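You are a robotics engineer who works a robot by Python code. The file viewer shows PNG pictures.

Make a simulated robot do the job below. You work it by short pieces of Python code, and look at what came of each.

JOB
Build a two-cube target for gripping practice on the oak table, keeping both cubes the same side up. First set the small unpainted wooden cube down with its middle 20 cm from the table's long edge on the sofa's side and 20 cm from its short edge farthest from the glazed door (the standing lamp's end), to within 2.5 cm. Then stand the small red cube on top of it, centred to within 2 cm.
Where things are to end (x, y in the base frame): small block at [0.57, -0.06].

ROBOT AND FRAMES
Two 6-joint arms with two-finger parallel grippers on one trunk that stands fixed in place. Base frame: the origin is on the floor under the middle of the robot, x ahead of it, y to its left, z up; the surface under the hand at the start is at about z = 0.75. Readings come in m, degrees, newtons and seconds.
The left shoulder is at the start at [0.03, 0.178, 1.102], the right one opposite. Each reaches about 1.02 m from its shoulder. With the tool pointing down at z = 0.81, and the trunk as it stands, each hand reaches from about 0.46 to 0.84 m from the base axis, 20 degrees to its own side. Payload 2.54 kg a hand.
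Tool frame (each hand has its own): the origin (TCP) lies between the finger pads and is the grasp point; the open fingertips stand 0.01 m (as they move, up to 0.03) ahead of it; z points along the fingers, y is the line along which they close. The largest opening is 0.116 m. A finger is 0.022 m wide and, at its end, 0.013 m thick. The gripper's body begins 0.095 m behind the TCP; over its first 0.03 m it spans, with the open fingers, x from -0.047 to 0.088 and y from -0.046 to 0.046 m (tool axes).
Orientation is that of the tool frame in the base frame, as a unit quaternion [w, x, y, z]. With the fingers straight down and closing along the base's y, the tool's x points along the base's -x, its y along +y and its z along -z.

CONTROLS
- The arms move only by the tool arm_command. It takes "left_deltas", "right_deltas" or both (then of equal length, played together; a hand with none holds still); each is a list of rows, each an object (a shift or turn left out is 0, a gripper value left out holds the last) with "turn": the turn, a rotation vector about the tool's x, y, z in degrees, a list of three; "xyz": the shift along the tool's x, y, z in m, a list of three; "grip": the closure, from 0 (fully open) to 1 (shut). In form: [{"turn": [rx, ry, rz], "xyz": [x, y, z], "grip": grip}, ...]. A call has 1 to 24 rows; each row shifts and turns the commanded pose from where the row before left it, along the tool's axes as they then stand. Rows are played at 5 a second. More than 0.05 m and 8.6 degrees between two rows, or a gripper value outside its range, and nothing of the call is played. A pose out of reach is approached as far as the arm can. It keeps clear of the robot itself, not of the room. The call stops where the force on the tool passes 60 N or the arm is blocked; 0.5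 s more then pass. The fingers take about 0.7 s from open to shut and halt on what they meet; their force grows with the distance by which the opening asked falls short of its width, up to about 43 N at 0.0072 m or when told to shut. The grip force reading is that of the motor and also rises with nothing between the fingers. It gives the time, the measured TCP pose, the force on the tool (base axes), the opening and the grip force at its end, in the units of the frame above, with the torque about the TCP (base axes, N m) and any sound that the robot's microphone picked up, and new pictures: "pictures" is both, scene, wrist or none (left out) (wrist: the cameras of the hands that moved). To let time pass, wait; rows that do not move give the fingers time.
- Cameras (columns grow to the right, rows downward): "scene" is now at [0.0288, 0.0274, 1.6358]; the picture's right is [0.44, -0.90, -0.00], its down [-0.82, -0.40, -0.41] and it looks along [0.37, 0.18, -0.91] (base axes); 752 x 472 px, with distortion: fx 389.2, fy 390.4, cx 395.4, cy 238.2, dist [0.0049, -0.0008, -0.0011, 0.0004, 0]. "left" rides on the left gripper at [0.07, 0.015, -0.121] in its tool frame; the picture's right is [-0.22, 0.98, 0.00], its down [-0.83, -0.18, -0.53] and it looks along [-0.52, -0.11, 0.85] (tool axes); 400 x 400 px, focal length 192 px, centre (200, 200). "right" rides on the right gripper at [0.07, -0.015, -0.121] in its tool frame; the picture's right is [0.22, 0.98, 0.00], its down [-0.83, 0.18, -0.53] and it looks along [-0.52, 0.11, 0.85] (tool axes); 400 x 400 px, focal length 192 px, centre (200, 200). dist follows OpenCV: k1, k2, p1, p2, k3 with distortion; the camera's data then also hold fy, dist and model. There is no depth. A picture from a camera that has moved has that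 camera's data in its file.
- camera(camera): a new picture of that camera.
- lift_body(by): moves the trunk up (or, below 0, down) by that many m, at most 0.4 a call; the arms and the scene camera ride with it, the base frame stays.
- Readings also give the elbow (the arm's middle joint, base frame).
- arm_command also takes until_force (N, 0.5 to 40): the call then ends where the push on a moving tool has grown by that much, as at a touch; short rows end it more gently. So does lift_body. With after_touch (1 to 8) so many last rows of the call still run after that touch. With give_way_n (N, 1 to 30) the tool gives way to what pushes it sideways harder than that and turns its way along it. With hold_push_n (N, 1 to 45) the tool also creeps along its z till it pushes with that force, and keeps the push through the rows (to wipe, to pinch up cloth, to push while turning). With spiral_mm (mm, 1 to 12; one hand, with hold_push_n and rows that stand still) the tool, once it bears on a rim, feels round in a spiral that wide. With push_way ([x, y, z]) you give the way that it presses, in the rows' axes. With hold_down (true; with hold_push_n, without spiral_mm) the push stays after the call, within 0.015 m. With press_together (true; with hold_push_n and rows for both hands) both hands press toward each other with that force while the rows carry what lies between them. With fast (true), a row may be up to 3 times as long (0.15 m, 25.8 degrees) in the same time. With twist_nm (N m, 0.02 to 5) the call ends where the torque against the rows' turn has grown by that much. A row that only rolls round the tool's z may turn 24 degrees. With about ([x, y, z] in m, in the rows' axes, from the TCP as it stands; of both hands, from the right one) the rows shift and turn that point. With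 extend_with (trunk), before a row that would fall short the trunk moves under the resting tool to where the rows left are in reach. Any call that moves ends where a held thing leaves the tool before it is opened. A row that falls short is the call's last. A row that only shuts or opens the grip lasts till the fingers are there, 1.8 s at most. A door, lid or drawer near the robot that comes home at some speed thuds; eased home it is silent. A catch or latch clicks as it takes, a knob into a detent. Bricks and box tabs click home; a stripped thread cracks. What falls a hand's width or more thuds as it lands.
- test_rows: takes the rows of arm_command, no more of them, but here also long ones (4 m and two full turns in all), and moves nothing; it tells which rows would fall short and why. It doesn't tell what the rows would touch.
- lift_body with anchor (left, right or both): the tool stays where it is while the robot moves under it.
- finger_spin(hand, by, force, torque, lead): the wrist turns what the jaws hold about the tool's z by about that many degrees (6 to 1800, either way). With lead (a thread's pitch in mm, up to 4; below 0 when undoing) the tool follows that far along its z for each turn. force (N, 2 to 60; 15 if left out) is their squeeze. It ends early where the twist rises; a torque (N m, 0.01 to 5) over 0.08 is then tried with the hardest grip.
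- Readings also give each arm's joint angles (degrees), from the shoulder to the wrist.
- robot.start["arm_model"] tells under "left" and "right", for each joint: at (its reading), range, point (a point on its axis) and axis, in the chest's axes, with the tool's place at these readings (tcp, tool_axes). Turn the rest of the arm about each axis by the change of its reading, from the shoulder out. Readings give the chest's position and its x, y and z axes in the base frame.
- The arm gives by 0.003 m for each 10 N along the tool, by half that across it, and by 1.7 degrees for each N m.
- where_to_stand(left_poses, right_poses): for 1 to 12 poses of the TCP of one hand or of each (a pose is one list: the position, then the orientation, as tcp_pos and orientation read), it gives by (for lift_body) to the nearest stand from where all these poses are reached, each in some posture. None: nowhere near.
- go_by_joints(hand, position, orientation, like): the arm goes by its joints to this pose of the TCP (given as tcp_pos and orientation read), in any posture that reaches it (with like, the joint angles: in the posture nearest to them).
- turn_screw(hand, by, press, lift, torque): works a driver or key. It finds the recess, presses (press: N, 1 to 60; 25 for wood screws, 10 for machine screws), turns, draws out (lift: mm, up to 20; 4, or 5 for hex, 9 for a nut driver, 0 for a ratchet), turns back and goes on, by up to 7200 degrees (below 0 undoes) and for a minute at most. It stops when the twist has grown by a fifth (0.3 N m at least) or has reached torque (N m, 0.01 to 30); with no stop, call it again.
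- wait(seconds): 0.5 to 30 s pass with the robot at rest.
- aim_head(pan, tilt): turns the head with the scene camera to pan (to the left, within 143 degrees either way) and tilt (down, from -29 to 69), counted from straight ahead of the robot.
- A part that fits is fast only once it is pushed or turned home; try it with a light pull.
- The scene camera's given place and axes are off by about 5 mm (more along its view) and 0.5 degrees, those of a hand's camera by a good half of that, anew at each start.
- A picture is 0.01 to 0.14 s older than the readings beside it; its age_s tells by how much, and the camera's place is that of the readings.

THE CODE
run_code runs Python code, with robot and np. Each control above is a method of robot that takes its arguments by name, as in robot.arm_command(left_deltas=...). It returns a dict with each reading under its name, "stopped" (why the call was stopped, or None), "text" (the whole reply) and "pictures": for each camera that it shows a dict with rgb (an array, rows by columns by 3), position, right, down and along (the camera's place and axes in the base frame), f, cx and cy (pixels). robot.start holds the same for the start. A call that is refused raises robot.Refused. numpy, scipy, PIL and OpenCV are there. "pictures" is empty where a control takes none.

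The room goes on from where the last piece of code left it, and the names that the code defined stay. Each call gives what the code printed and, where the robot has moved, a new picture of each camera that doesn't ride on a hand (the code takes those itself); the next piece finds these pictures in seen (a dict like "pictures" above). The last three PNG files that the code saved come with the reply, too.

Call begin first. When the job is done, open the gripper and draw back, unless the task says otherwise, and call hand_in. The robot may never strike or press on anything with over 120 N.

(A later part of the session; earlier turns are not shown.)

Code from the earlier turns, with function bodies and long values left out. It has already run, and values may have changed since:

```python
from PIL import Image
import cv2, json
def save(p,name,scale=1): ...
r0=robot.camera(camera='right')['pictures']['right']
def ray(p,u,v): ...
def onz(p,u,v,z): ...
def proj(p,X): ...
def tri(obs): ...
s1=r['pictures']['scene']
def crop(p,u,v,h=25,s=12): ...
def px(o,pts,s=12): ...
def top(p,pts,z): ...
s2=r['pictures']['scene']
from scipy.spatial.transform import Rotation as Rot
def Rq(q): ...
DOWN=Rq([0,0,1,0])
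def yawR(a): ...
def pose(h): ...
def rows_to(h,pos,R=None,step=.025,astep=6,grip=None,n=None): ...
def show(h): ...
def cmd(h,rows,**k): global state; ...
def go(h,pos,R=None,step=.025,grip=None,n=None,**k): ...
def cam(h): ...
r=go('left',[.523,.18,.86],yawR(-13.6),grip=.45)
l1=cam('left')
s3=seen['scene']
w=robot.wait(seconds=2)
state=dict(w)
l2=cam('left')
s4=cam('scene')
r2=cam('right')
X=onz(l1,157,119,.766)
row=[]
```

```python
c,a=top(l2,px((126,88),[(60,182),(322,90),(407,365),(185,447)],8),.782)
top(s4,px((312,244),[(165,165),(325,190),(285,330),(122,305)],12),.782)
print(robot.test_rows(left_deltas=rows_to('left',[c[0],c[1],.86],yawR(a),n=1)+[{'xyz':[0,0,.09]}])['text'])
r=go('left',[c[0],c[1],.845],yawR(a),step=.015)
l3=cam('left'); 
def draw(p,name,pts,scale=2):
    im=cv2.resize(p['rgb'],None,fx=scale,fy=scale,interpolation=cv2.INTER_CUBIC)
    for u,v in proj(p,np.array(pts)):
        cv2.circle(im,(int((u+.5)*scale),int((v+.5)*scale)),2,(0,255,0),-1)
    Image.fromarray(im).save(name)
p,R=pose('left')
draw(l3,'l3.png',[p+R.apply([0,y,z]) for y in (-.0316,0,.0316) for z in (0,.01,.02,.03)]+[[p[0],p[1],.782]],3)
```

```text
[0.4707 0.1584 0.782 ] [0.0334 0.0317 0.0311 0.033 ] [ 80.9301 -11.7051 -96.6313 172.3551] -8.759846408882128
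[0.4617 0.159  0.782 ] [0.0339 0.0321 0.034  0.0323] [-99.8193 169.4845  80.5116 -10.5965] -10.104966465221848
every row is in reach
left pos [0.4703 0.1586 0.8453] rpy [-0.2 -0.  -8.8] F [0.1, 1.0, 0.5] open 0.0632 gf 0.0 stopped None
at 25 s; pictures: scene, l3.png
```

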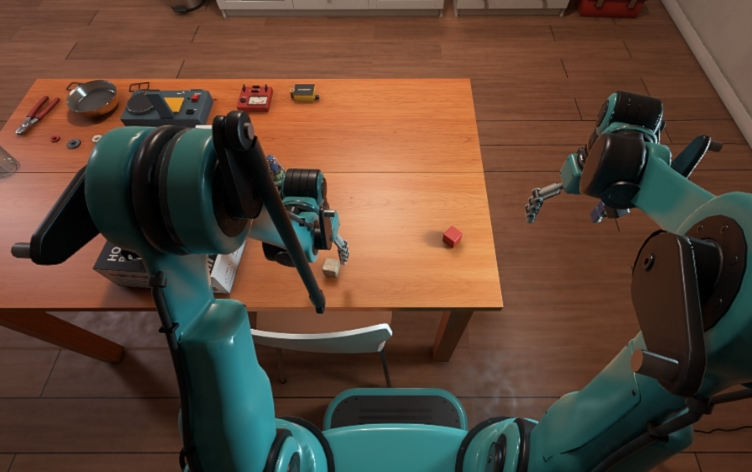

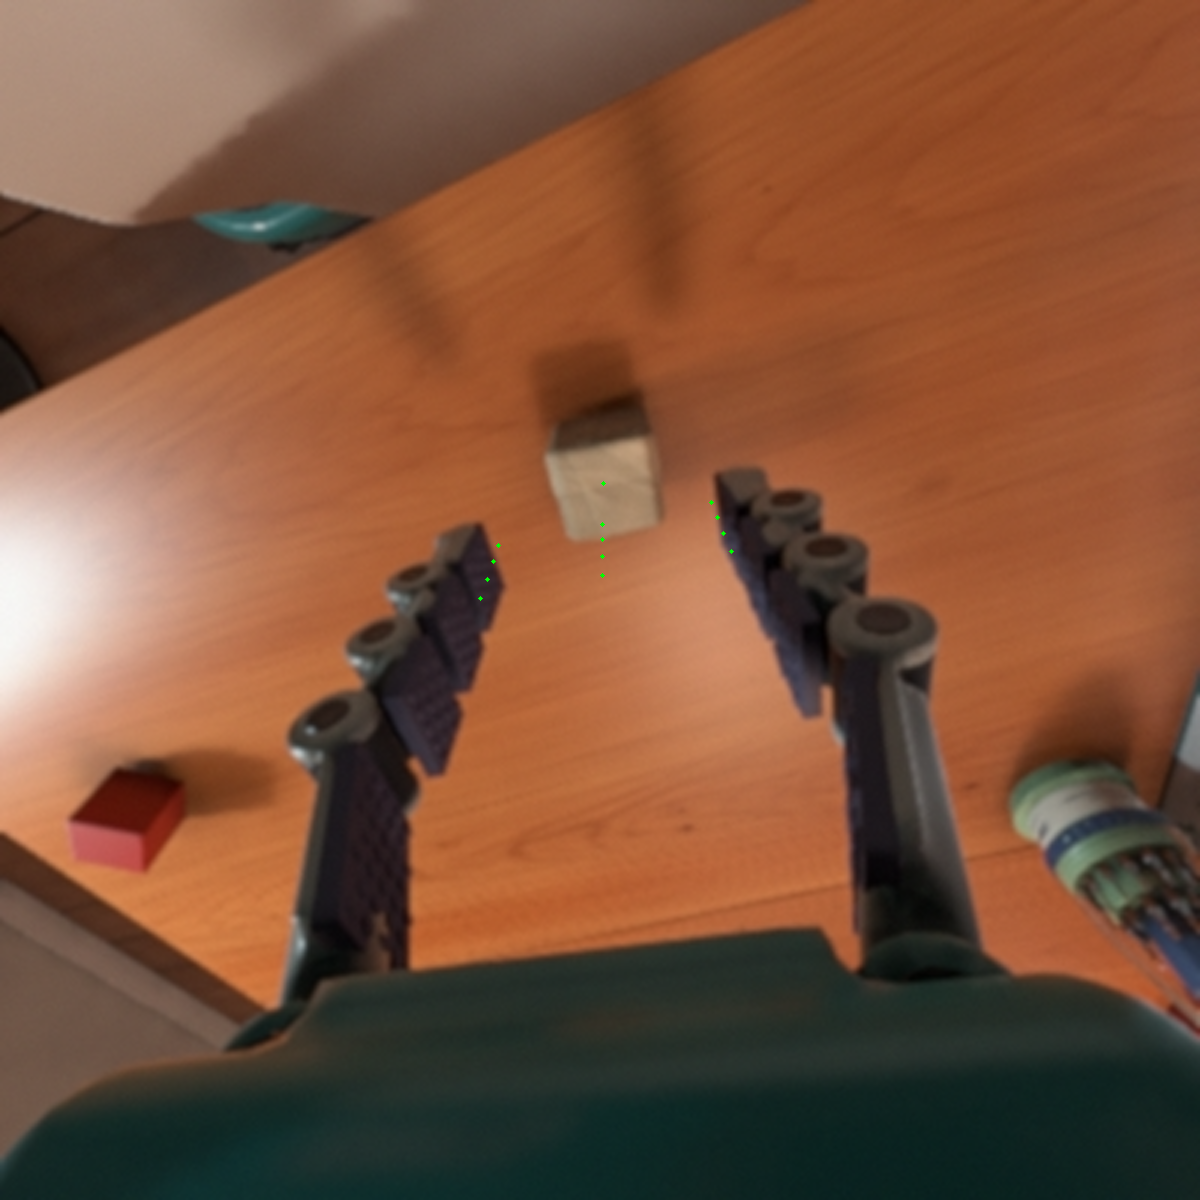

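```python
A=px((126,88),[(60,182),(322,90),(407,365),(185,447)],8); B=px((0,0),[(546,456),(651,433),(662,521),(570,542)],3)
T=np.array([tri([(l2,*a_),(l3,*b_)]) for a_,b_ in zip(A,B)]); print(T,T.mean(0))
c,a=top(l3,B,.782)
r=go('left',[c[0],c[1],.812],yawR(a),step=.012)
r=go('left',[c[0],c[1],.785],yawR(a),step=.005,until_force=4)
l4=cam('left'); p,R=pose('left')
draw(l4,'l4.png',[p+R.apply([0,y,z]) for y in (-.0316,0,.0316) for z in (0,.01,.02,.03)],3)
```

```text
[[0.4525 0.1464 0.7889]
 [0.4573 0.1793 0.791 ]
 [0.487  0.1732 0.7905]
 [0.4845 0.1411 0.7861]] [0.4703 0.16   0.7891]
[0.473  0.1589 0.782 ] [0.0352 0.0314 0.0337 0.0324] [ 81.3548 -11.4668 -96.9352 171.349 ] -8.92280493672199
left pos [0.4734 0.1577 0.8116] rpy [-0.2 -0.  -8.8] F [-0.9, -0.1, 0.6] open 0.0632 gf 0.0 stopped None
left pos [0.4723 0.1592 0.7839] rpy [ 0.2  0.2 -8.7] F [0.4, 0.1, -0.1] open 0.0632 gf 0.0 stopped None
at 28 s; pictures: scene, l4.png
```

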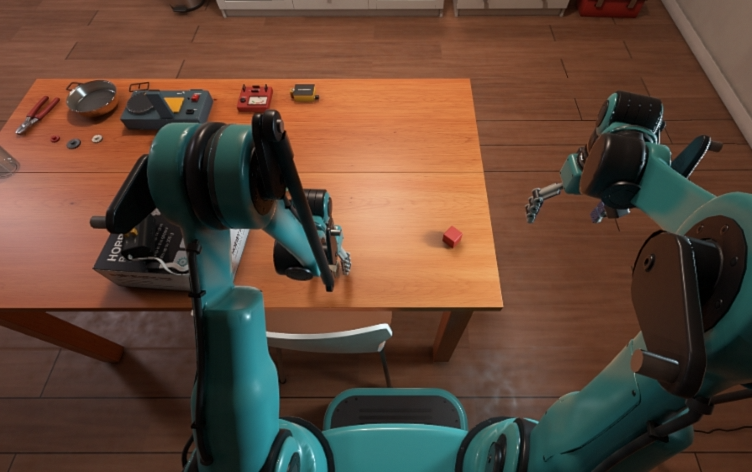

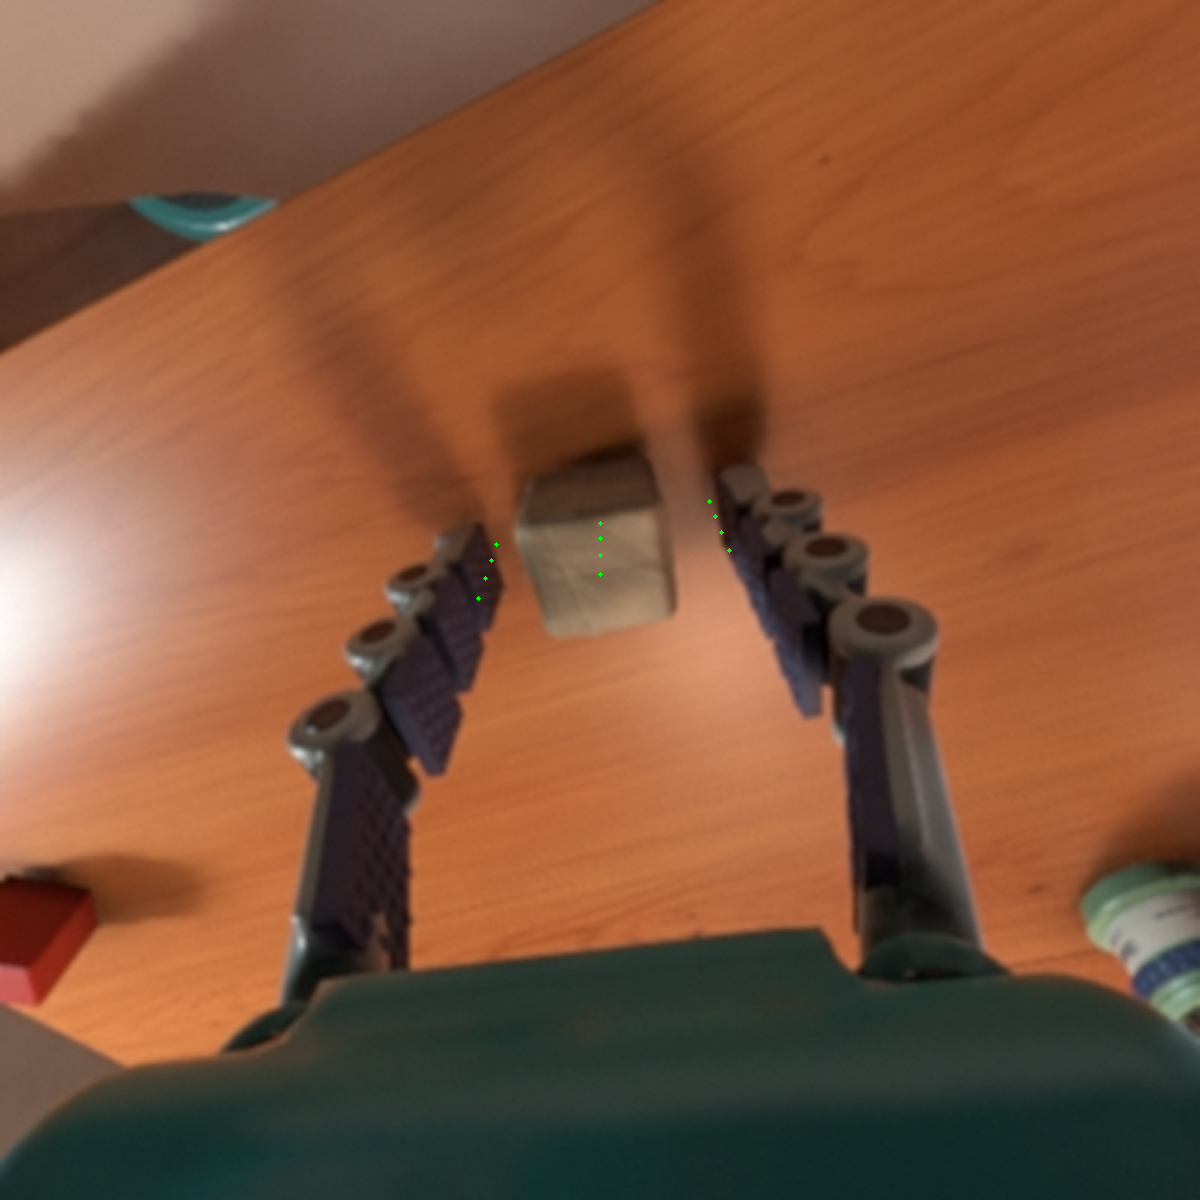

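```python
r=cmd('left',[{'grip':g} for g in (.55,.62,.67,.71,.75,.79,.79,.79)])
pg,Rg=pose('left'); l5=cam('left')
if 0.024<state['left_opening']<0.04 and state['left_gripper_force']>5:
    r=go('left',pg+[0,0,.06],step=.012)
l6=cam('left')
Image.fromarray(np.hstack([l5['rgb'],l6['rgb']])).resize((1600,800),Image.BICUBIC).save('l56.png')
```

```text
left pos [0.4724 0.1588 0.7839] rpy [ 0.3  0.  -9.3] F [0.4, 1.0, 1.1] open 0.0363 gf 35.6 stopped None
left pos [0.4731 0.1591 0.8437] rpy [ 0.4 -0.1 -9.3] F [-0.1, -0.4, 0.0] open 0.0363 gf 36.0 stopped None
at 32 s; pictures: scene, l56.png
```

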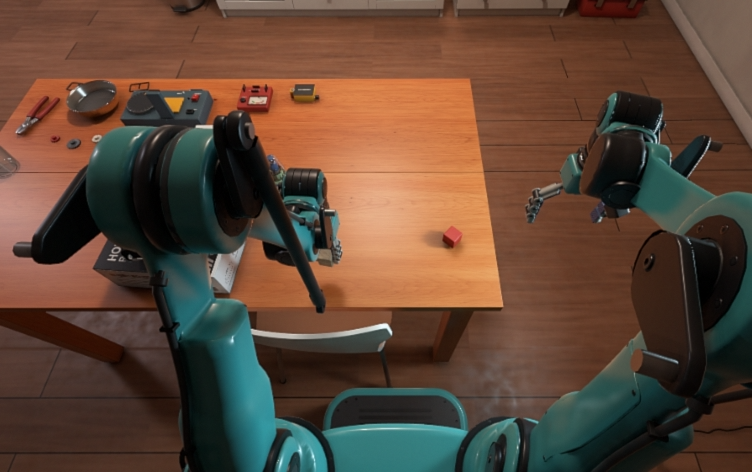

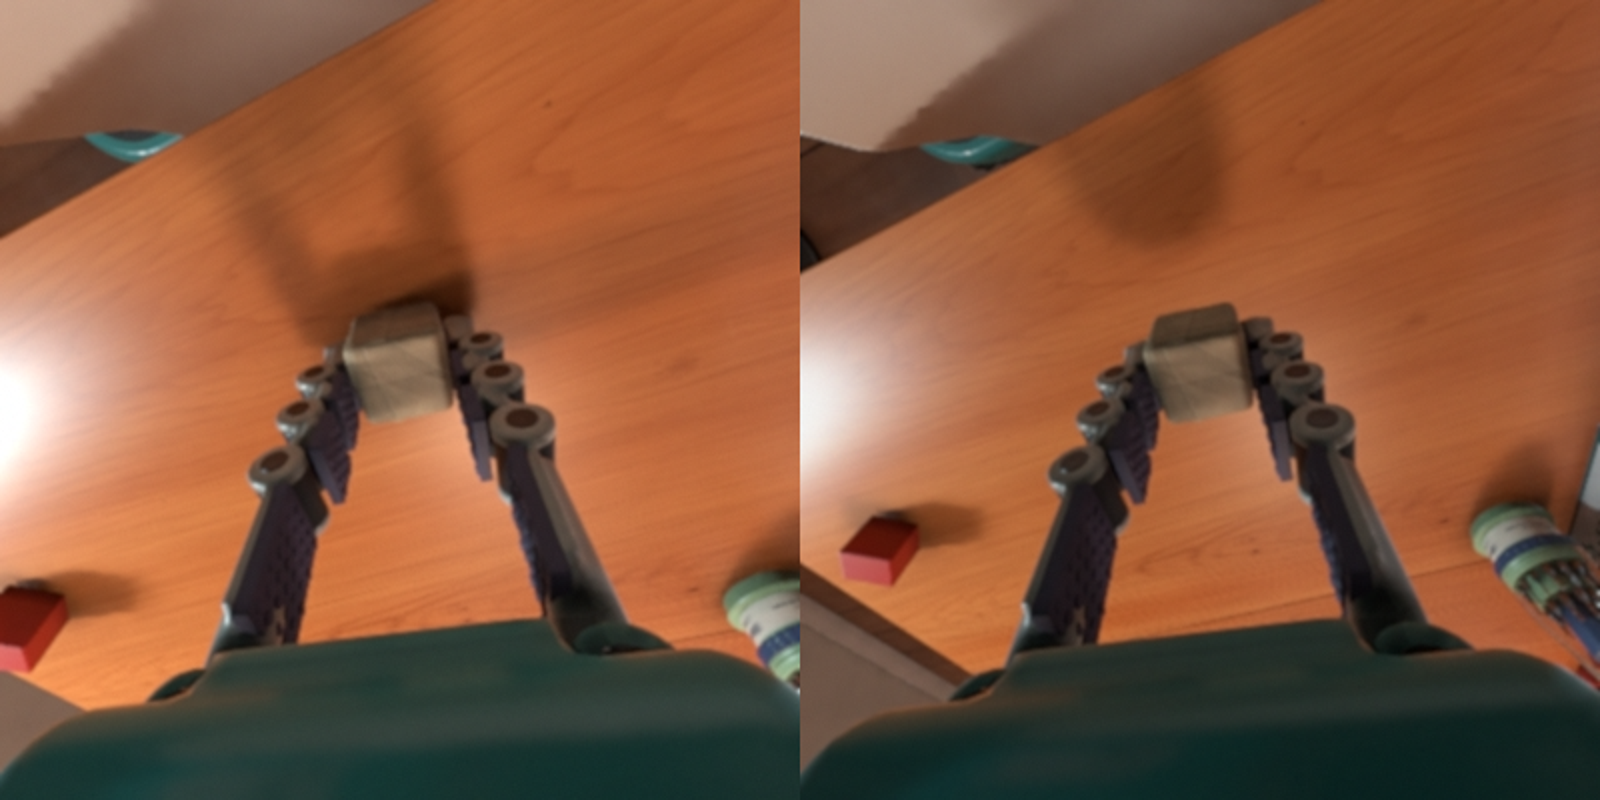

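```python
r=go('left',[.571,-.06,.85],yawR(0),step=.018)
print(r['left_joint angles'],r['left_elbow'],r['right_elbow'])
l7=cam('left'); r7=cam('right')
Image.fromarray(np.hstack([l7['rgb'],r7['rgb']])).resize((1600,800),Image.BICUBIC).save('lr7.png')
```

```text
left pos [ 0.5718 -0.0589  0.8493] rpy [0.2 0.3 0.1] F [-0.2, 0.2, -0.1] open 0.0363 gf 35.8 stopped None
[-23.6, 48.8, 0.0, 136.6, 0.0, 90.2, 23.7] [0.2746, 0.0734, 1.3366] [0.1236, -0.2107, 1.4427]
at 36 s; pictures: scene, lr7.png
```

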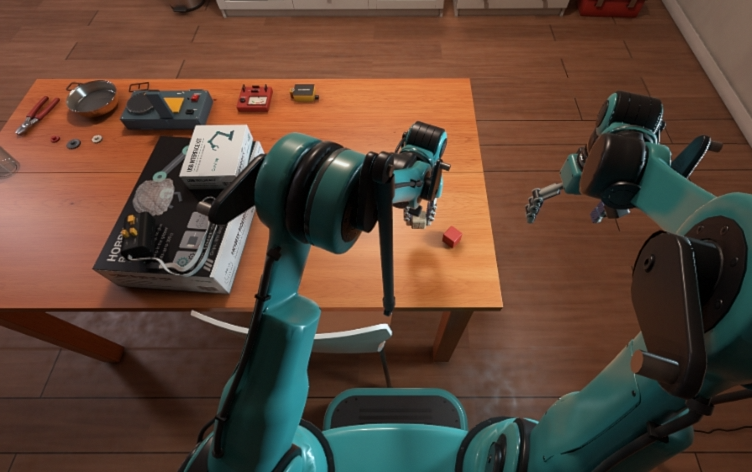

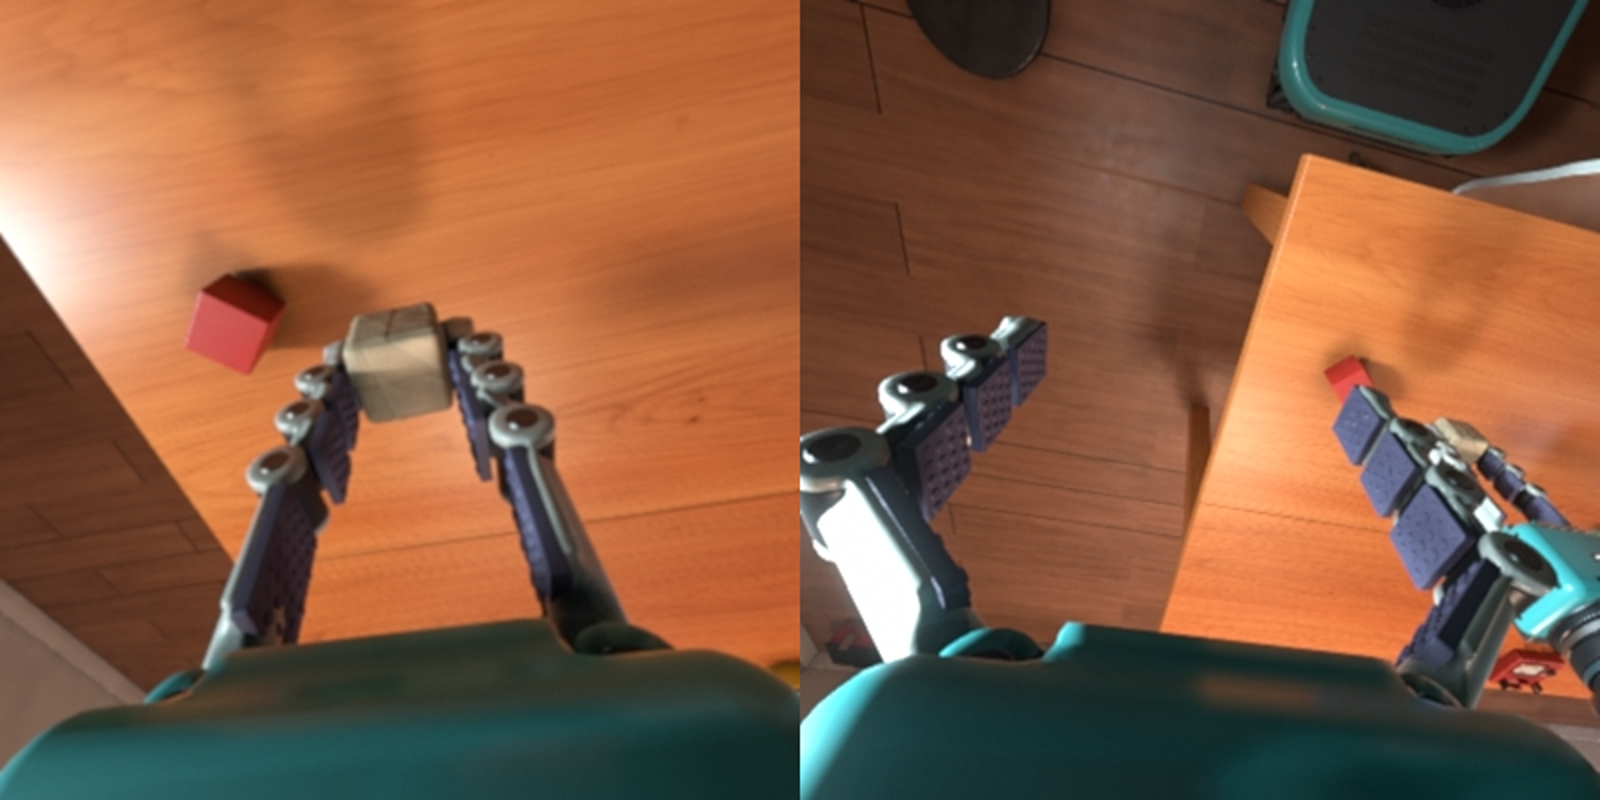

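```python
print('edge',onz(l7,0,118,.75),onz(l7,116,279,.75),'corner',onz(r7,252.5,77,.75))
r=go('left',[.571,-.06,.797],yawR(0),step=.012)
r=go('left',[.571,-.06,.779],yawR(0),step=.0015,until_force=2.5)
print(r['text'][:400])
l8=cam('left'); save(l8,'l8.png',2)
```

```text
edge [ 0.4919 -0.2616  0.75  ] [ 0.7743 -0.2606  0.75  ] corner [ 0.3777 -0.2631  0.75  ]
left pos [ 0.5723 -0.0616  0.7982] rpy [-0.3 -0.1  0.1] F [0.2, -0.1, 0.5] open 0.0363 gf 35.5 stopped None
left pos [ 0.5712 -0.0601  0.7853] rpy [ 0.1 -0.1  0.1] F [0.2, -0.4, 0.2] open 0.0363 gf 35.5 stopped stopped in row 11 (left hand): the force on the tool changed by as much as was asked; the commanded pose now lies on the row's line, as far along as the tool got
time: 39.9
left_tcp_pos: [0.5712, -0.0601, 0.7853]
left_orientation: [0.001, -0.001, 1.0, 0.001]
left_force: [0.2, -0.4, 0.2]
left_wrist_torque: [0.02, 0.01, -0.02]
left_opening: 0.0363
left_gripper_force: 35.5
left_joint angles: [-23.9, 56.6, 0.0, 143.9, -0.3, 89.8, 24.0]
left_elbow: [0.3001, 0.0554, 1.2972]
right_tcp_pos: [0.4693, -0.3306, 1.0024]
right_orientation: [-0.001, 0.0, 1.0, 0.0]
right
at 40 s; pictures: scene, l8.png
```

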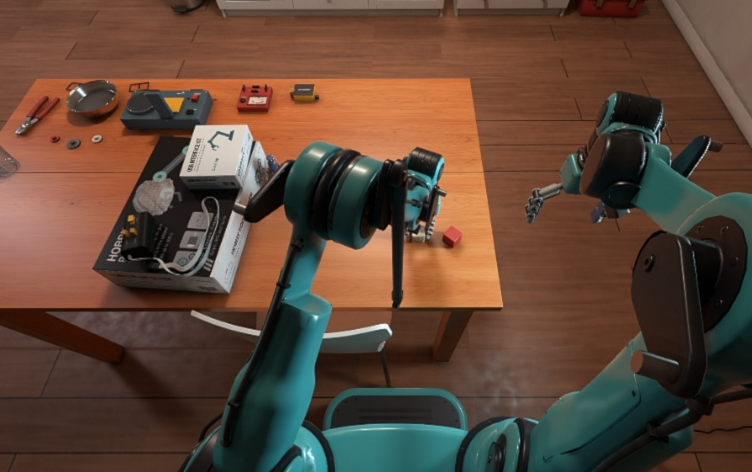

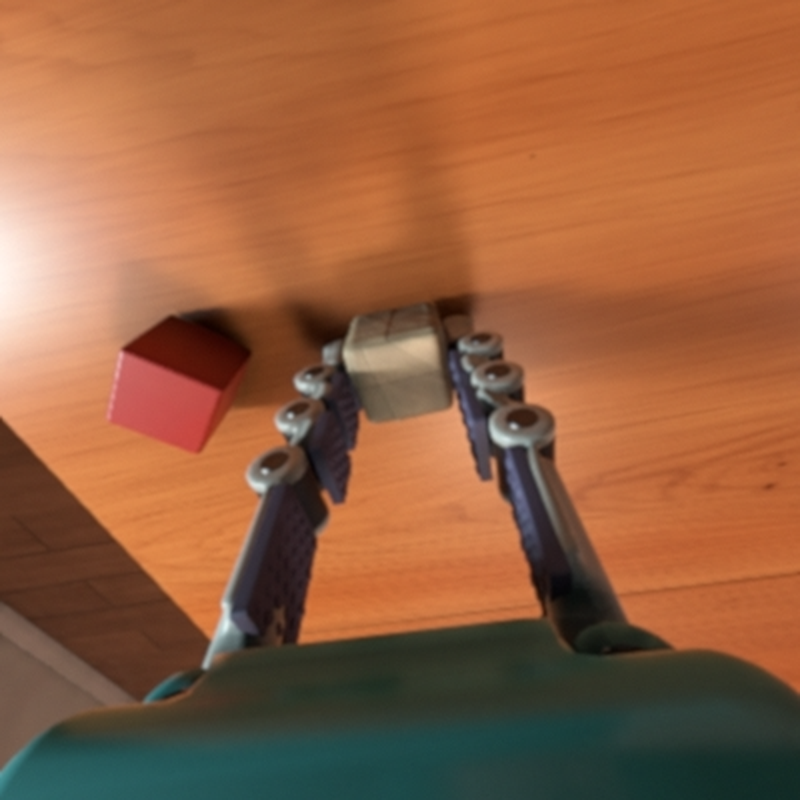

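```python
r=cmd('left',[{'grip':g} for g in (.72,.68,.64,.6,.55,.55,.55)])
p,R=pose('left')
if state['left_opening']>.046:
    r=go('left',p+[0,0,.07],step=.01)
l9=cam('left'); save(l9,'l9.png',3)
```

```text
left pos [ 0.5713 -0.0602  0.7849] rpy [0.  0.2 0.1] F [-0.6, -0.2, -0.1] open 0.0526 gf 0.0 stopped None
left pos [ 0.5714 -0.0594  0.8549] rpy [0.  0.2 0.1] F [0.5, 0.5, 0.2] open 0.0526 gf 0.1 stopped None
at 44 s; pictures: scene, l9.png
```

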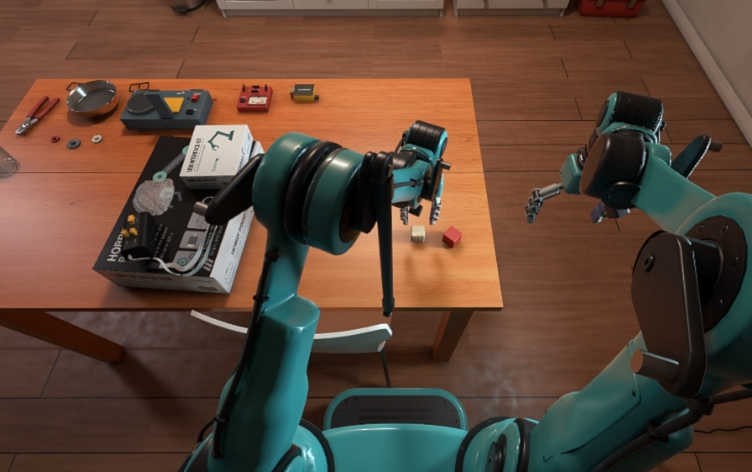

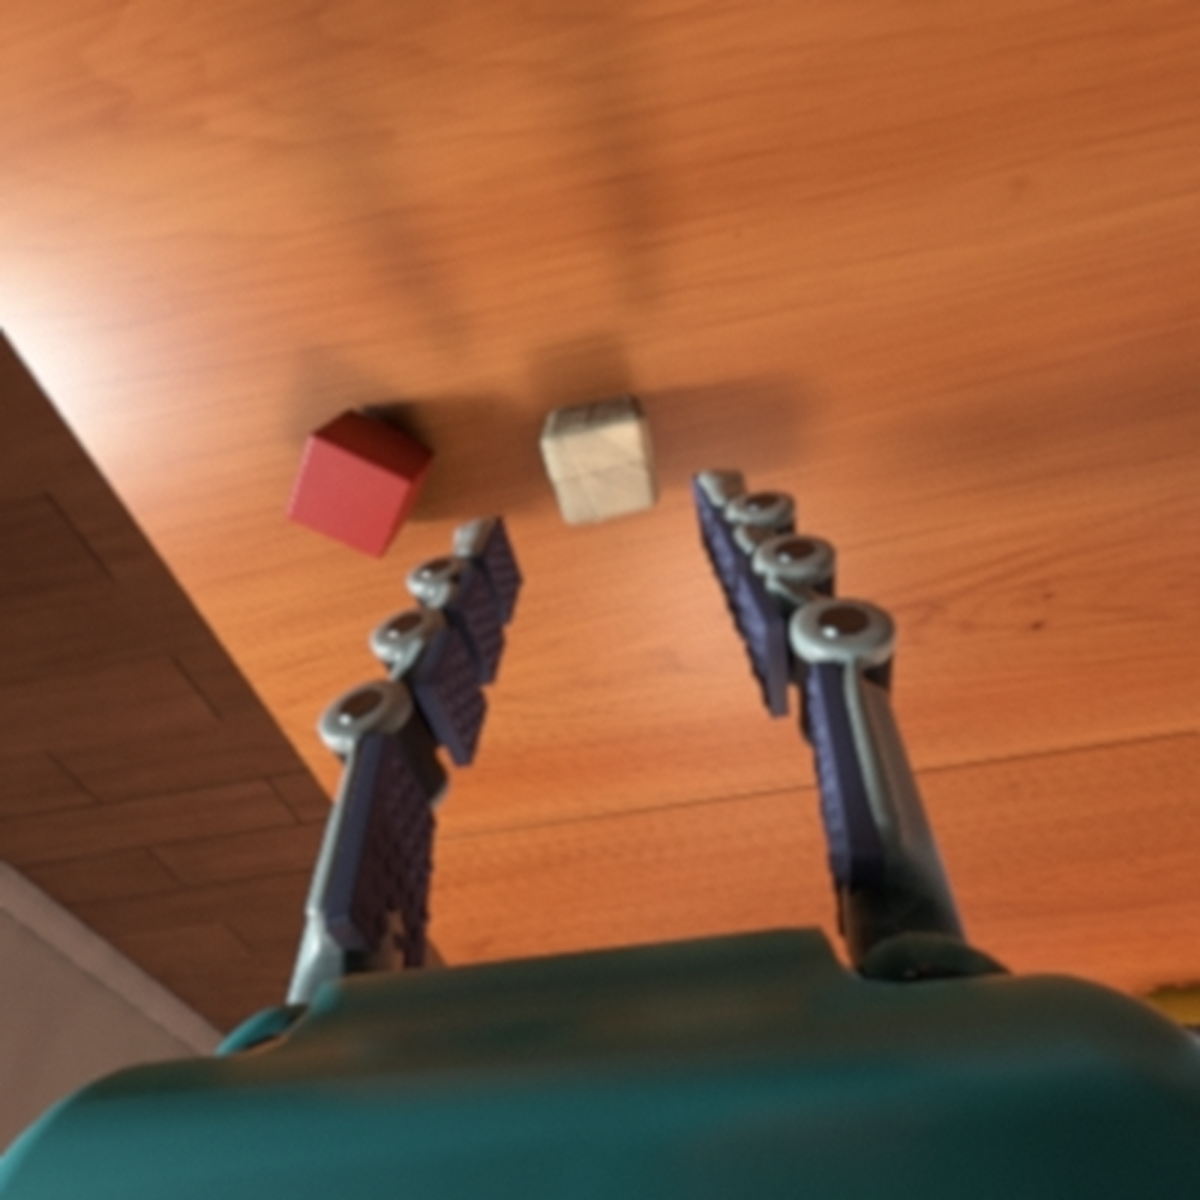

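```python
RB=px((0,0),[(314,433),(418,478),(380,558),(287,515)],3); RA=px((0,0),[(122,350),(221,389),(198,453),(107,417)],2)
print(np.array([tri([(l8,*a_),(l9,*b_)]) for a_,b_ in zip(RA,RB)]))
cr,ar=top(l9,RB,.786); cw,aw=top(l9,px((0,0),[(541,441),(643,418),(656,503),(566,525)],3),.784)
r=go('left',[.56,-.03,.95],step=.025)
r=go('left',[.47,.22,.97],yawR(0),step=.025,grip=0)
r=go('right',[.56,-.152,.96],yawR(-41.5),step=.025,grip=.45)
r=go('right',[.56,-.152,.86],yawR(-41.5),step=.02)
r10=cam('right'); p,R=pose('right')
draw(r10,'r10.png',[p+R.apply([0,y,z]) for y in (-.0316,.0316) for z in (0,.01,.02,.03)]+[[p[0],p[1],.786]],3)
```

```text
[[ 0.5328 -0.1468  0.7897]
 [ 0.5522 -0.1184  0.7942]
 [ 0.5816 -0.1473  0.7854]
 [ 0.5583 -0.1731  0.7847]]
[ 0.5572 -0.1471  0.786 ] [0.0353 0.0367 0.0344 0.034 ] [  51.746   -44.3305 -132.5179  136.937 ] -42.04975132556712
[ 0.568  -0.0591  0.784 ] [0.0349 0.0304 0.0335 0.0317] [  90.3311   -1.3202  -87.4849 -178.7674] 0.6900527737702993
left pos [ 0.5614 -0.0301  0.9494] rpy [0.  0.2 0.1] F [0.4, -0.1, -0.3] open 0.0526 gf 0.1 stopped None
left pos [0.4673 0.2193 0.9696] rpy [ 0.  -0.2  0. ] F [-0.5, 0.4, 0.2] open 0.116 gf 0.1 stopped None
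right pos [ 0.5595 -0.1505  0.9595] rpy [ -0.4   0.1 -41.3] F [-0.9, 0.8, -1.0] open 0.0635 gf 0.2 stopped None
right pos [ 0.5616 -0.1519  0.86  ] rpy [  0.4  -0.1 -41.7] F [0.2, 0.1, 0.0] open 0.0635 gf 0.1 stopped None
at 52 s; pictures: scene, r10.png
```

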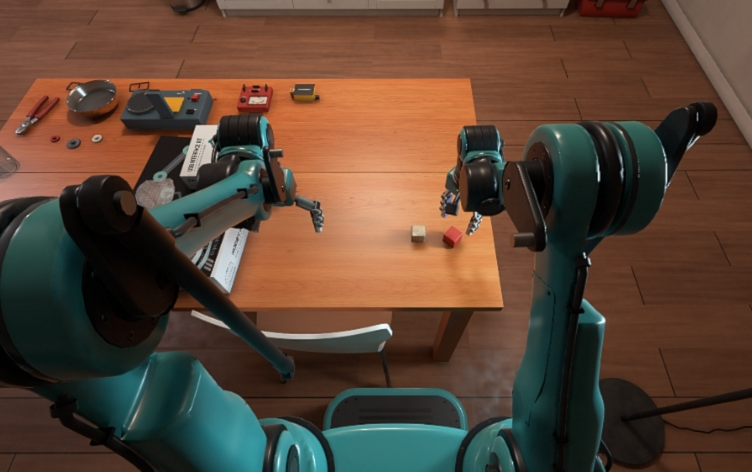

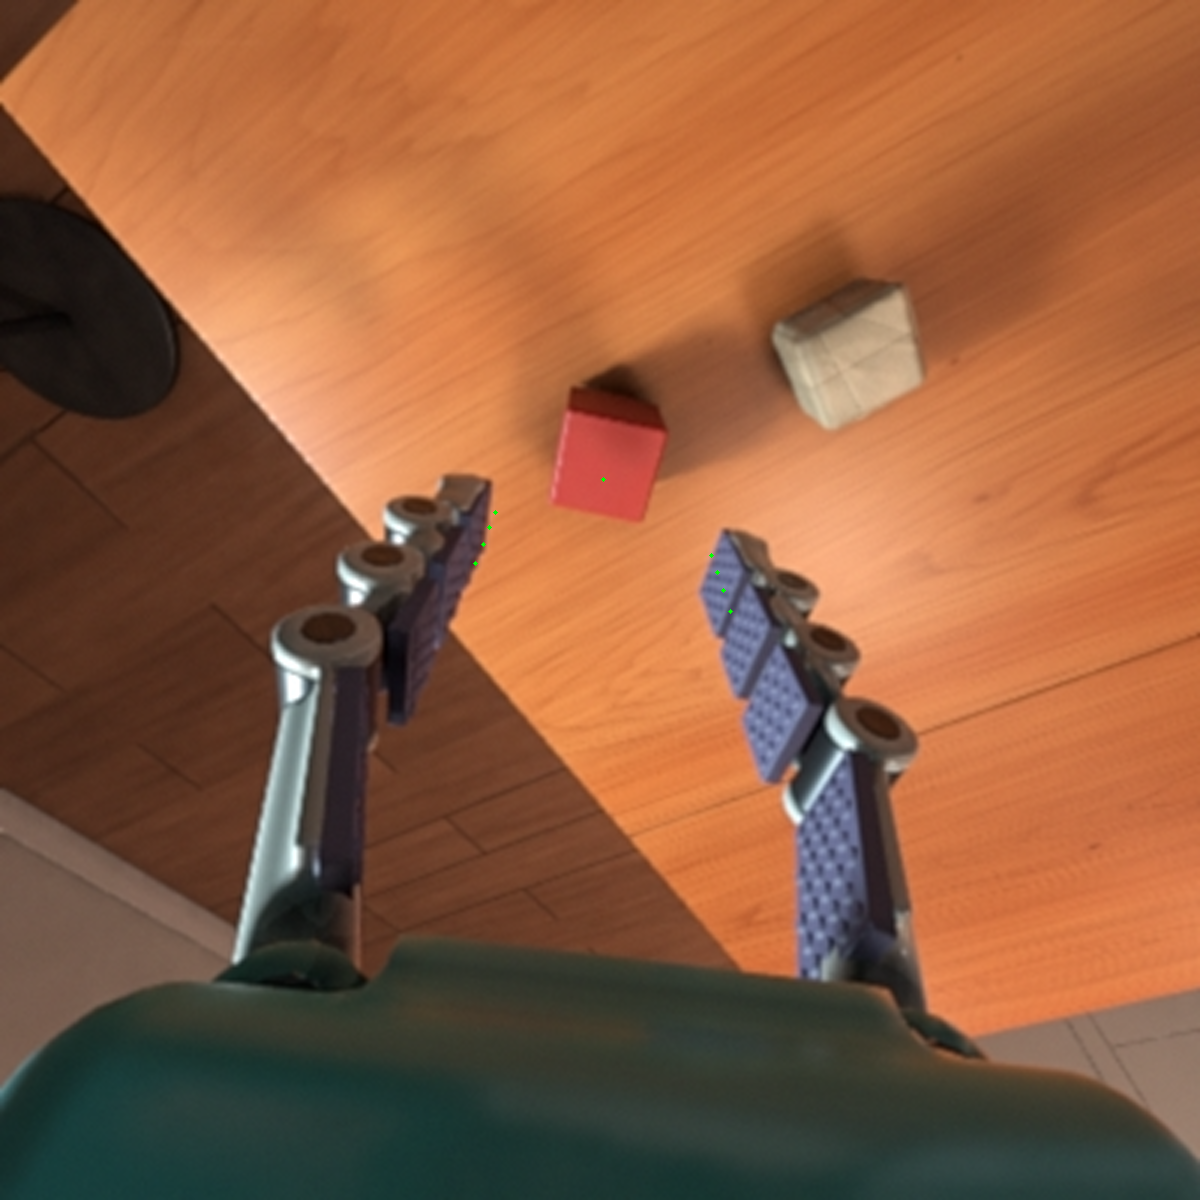

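```python
cr,ar=top(r10,px((0,0),[(567,409),(667,430),(643,522),(551,503)],3),.786)
cw2,aw2=top(r10,px((0,0),[(790,345),(906,284),(926,380),(830,431)],3),.784)
print('corner',onz(r10,0,32,.75))
r=go('right',[cr[0],cr[1],.825],yawR(ar),step=.012)
r11=cam('right')
r=go('right',[cr[0],cr[1],.786],yawR(ar),step=.005,until_force=4)
r12=cam('right'); p,R=pose('right')
save(r11,'r11.png',2)
draw(r12,'r12.png',[p+R.apply([0,y,z]) for y in (-.0316,0,.0316) for z in (0,.01,.02,.03)],3)
```

```text
[ 0.5587 -0.1489  0.786 ] [0.034  0.0342 0.0341 0.0336] [  48.8848  -40.7127 -132.0766  138.9969] -41.2268016820526
[ 0.5689 -0.0615  0.784 ] [0.0359 0.0308 0.0322 0.0326] [  88.5219   -1.7552  -88.6505 -175.1236] 0.739131860702361
corner [ 0.3791 -0.2576  0.75  ]
right pos [ 0.5582 -0.1497  0.8249] rpy [  0.3  -0.1 -41.2] F [0.2, -0.8, 0.5] open 0.0635 gf 0.1 stopped None
right pos [ 0.5591 -0.1489  0.7861] rpy [ -0.4   0.1 -41.2] F [0.5, 0.4, -0.3] open 0.0635 gf 0.0 stopped None
at 56 s; pictures: scene, r11.png, r12.png
```

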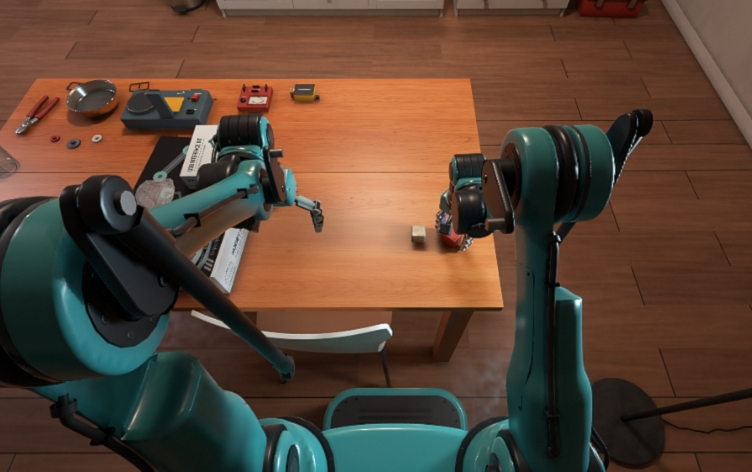

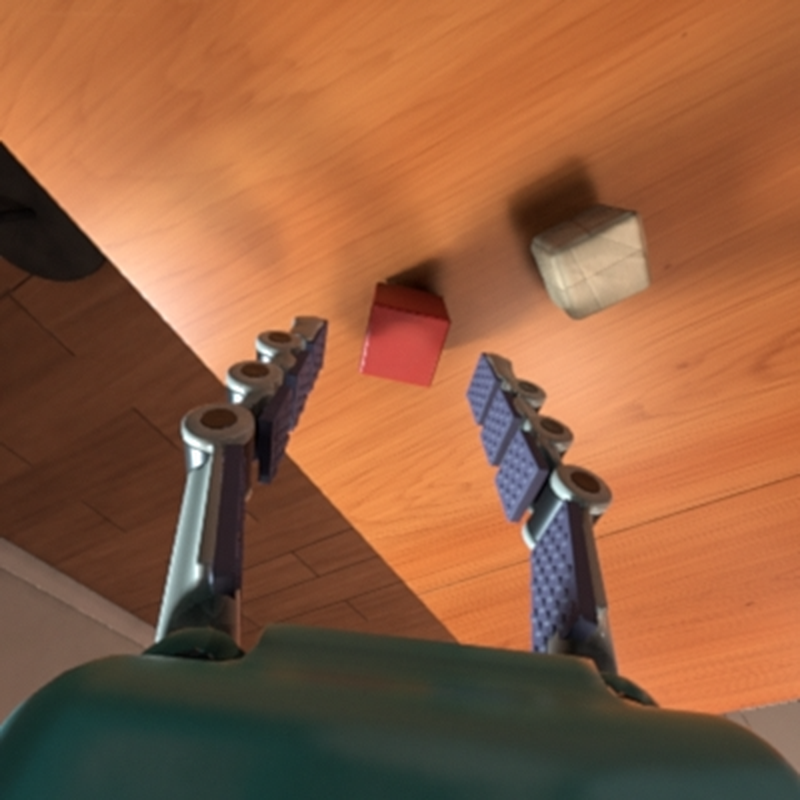

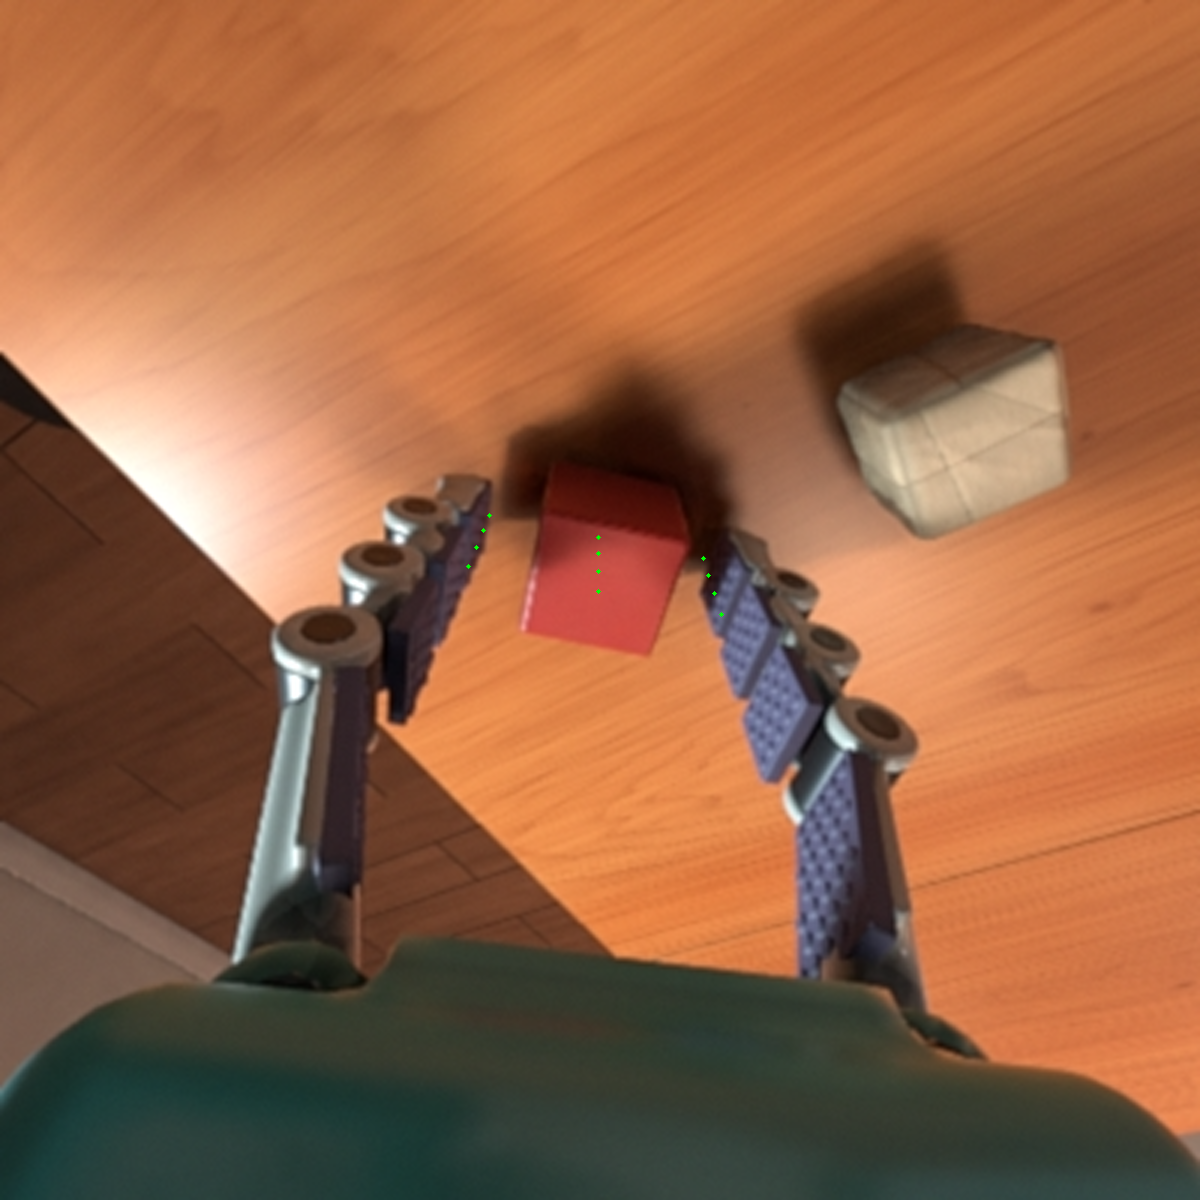

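```python
r=cmd('right',[{'grip':g} for g in (.55,.62,.66,.70,.74,.78,.78,.78)])
pg2,Rg2=pose('right'); r13=cam('right')
if 0.026<state['right_opening']<0.042 and state['right_gripper_force']>5:
    r=go('right',pg2+[0,0,.075],step=.012)
    r=go('right',[.57,-.125,.86],yawR(0),step=.012)
r14=cam('right'); save(r13,'r13.png',2); save(r14,'r14.png',3)
```

```text
right pos [ 0.5582 -0.1477  0.7849] rpy [ -0.6   0.2 -41.2] F [-0.2, 0.1, 0.1] open 0.0356 gf 41.8 stopped None
right pos [ 0.5579 -0.1488  0.8616] rpy [ -0.6   0.2 -41.2] F [0.3, -0.3, 0.1] open 0.0356 gf 41.6 stopped None
right pos [ 0.571  -0.1252  0.8606] rpy [ 0.  -0.2  0. ] F [-0.3, 0.8, -0.2] open 0.0356 gf 42.2 stopped None
at 62 s; pictures: scene, r13.png, r14.png
```

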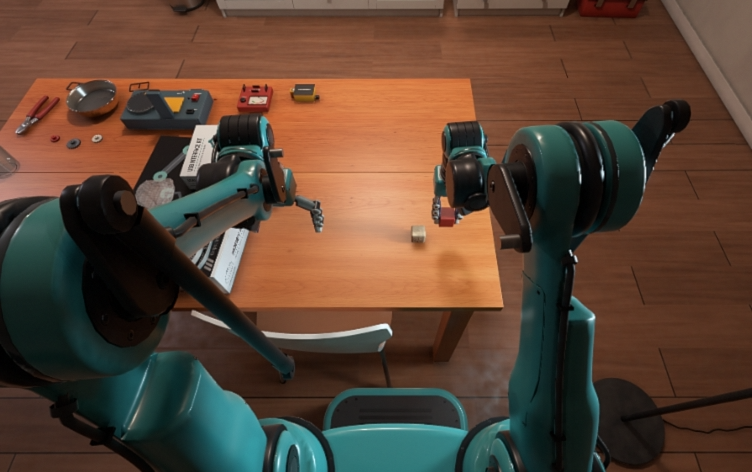

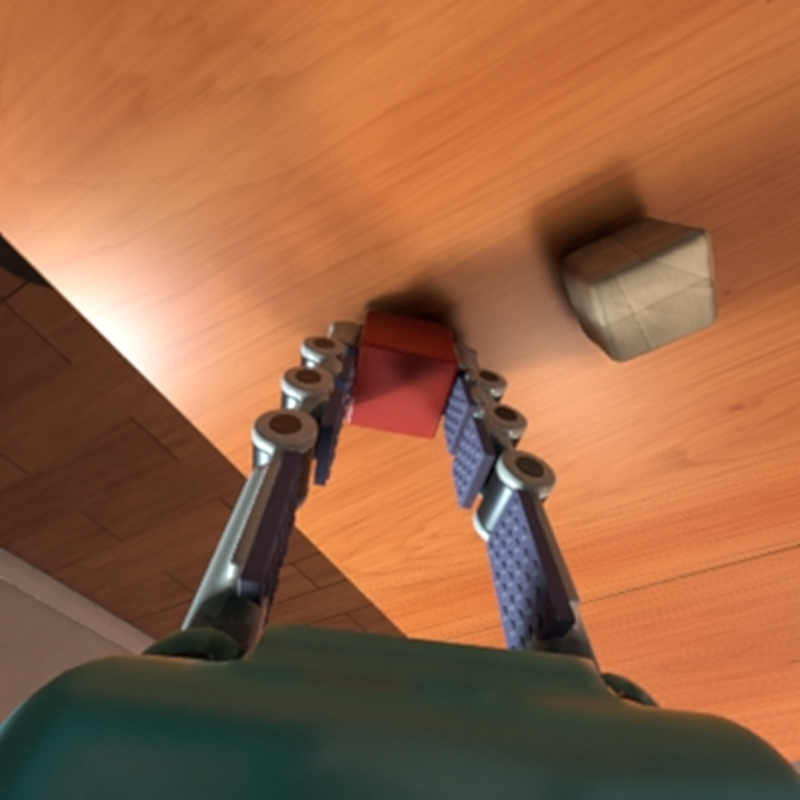

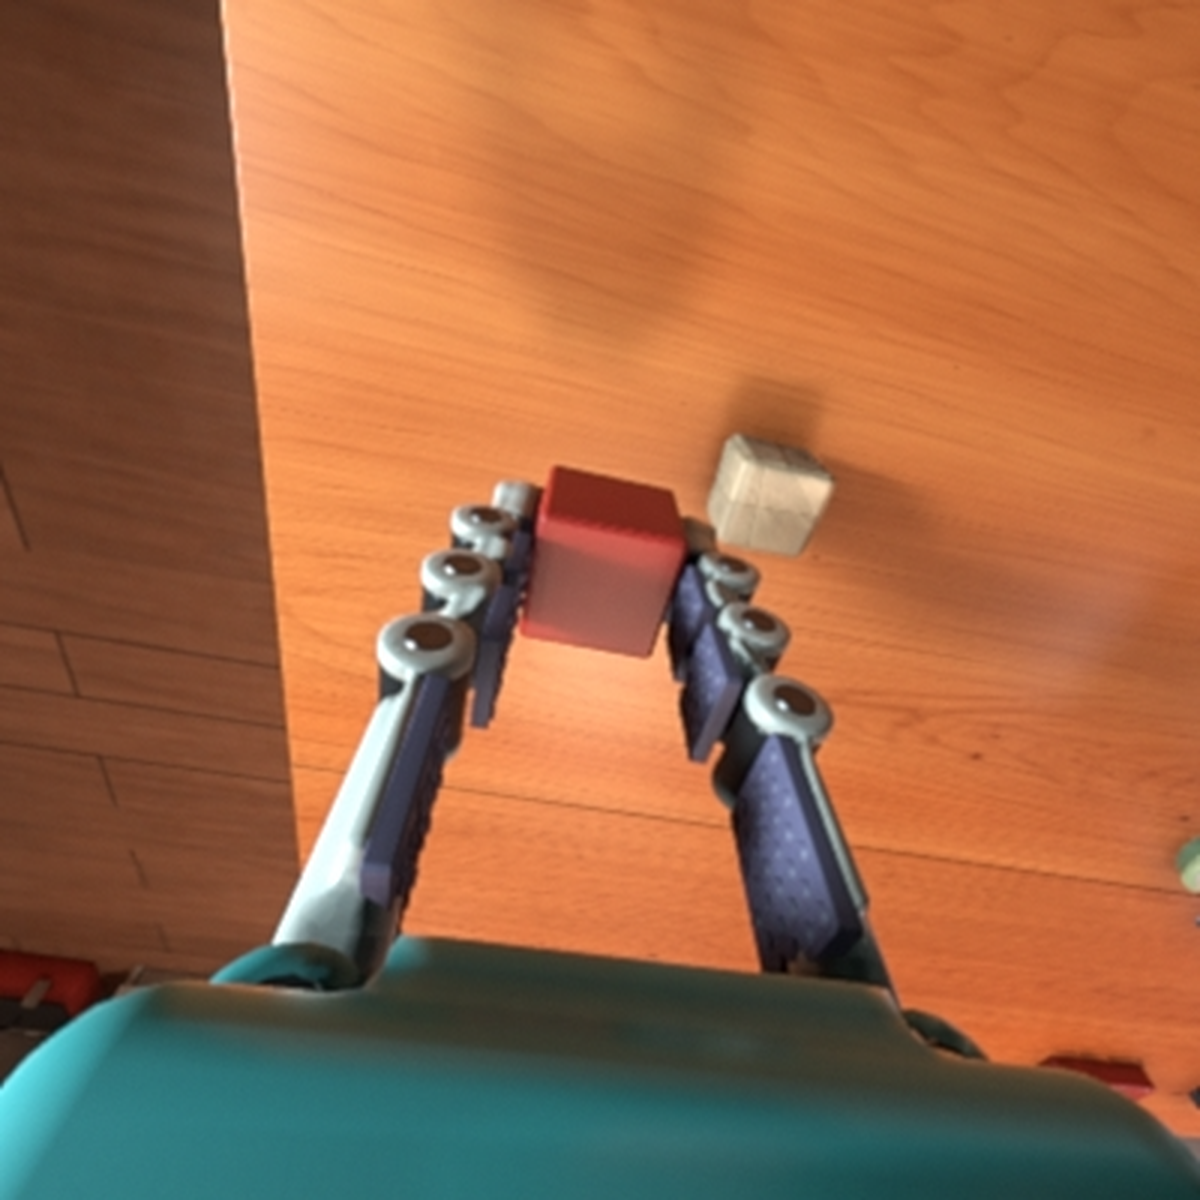

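```python
p,R=pose('right')
ch,ah=top(r14,px((0,0),[(540,515),(687,540),(650,658),(521,635)],3),p[2]+.001)
cw3,aw3=top(r14,px((0,0),[(738,465),(836,481),(798,557),(714,541)],3),.784)
off=ch[:2]-p[:2]; print('offset in hand',off)
tgt=np.mean([cw[:2],cw2[:2],cw3[:2],[.5705,-.0602]],0)-off; print(tgt)
r=go('right',[tgt[0],tgt[1],.86],yawR(0),step=.012)
r=go('right',[tgt[0],tgt[1],.83],yawR(0),step=.008)
r15=cam('right'); l15=cam('left'); s15=cam('scene')
X=[.57,-.06,.79]
Image.fromarray(np.hstack([crop(q,*proj(q,X)[0],h,300//h)[0] for q,h in ((r15,60),(l15,30),(s15,30))])).save('c15.png')
```

```text
[ 0.5711 -0.126   0.8616] [0.0338 0.0348 0.0338 0.0336] [  91.8576    0.9125  -90.1832 -179.1298] 0.8642859679580793
[ 0.5708 -0.0616  0.784 ] [0.0362 0.0316 0.0337 0.0301] [  93.0412   -2.1692  -89.3047 -177.7918] 0.9477692660706422
offset in hand [ 0.0001 -0.0008]
[ 0.5695 -0.0598]
right pos [ 0.5685 -0.0585  0.858 ] rpy [ 0.  -0.2 -0.1] F [-0.2, -0.5, -1.1] open 0.0356 gf 41.3 stopped None
right pos [ 0.5692 -0.0597  0.8311] rpy [0.  0.5 0. ] F [0.2, -0.6, 0.3] open 0.0356 gf 41.6 stopped None
at 65 s; pictures: scene, c15.png
```

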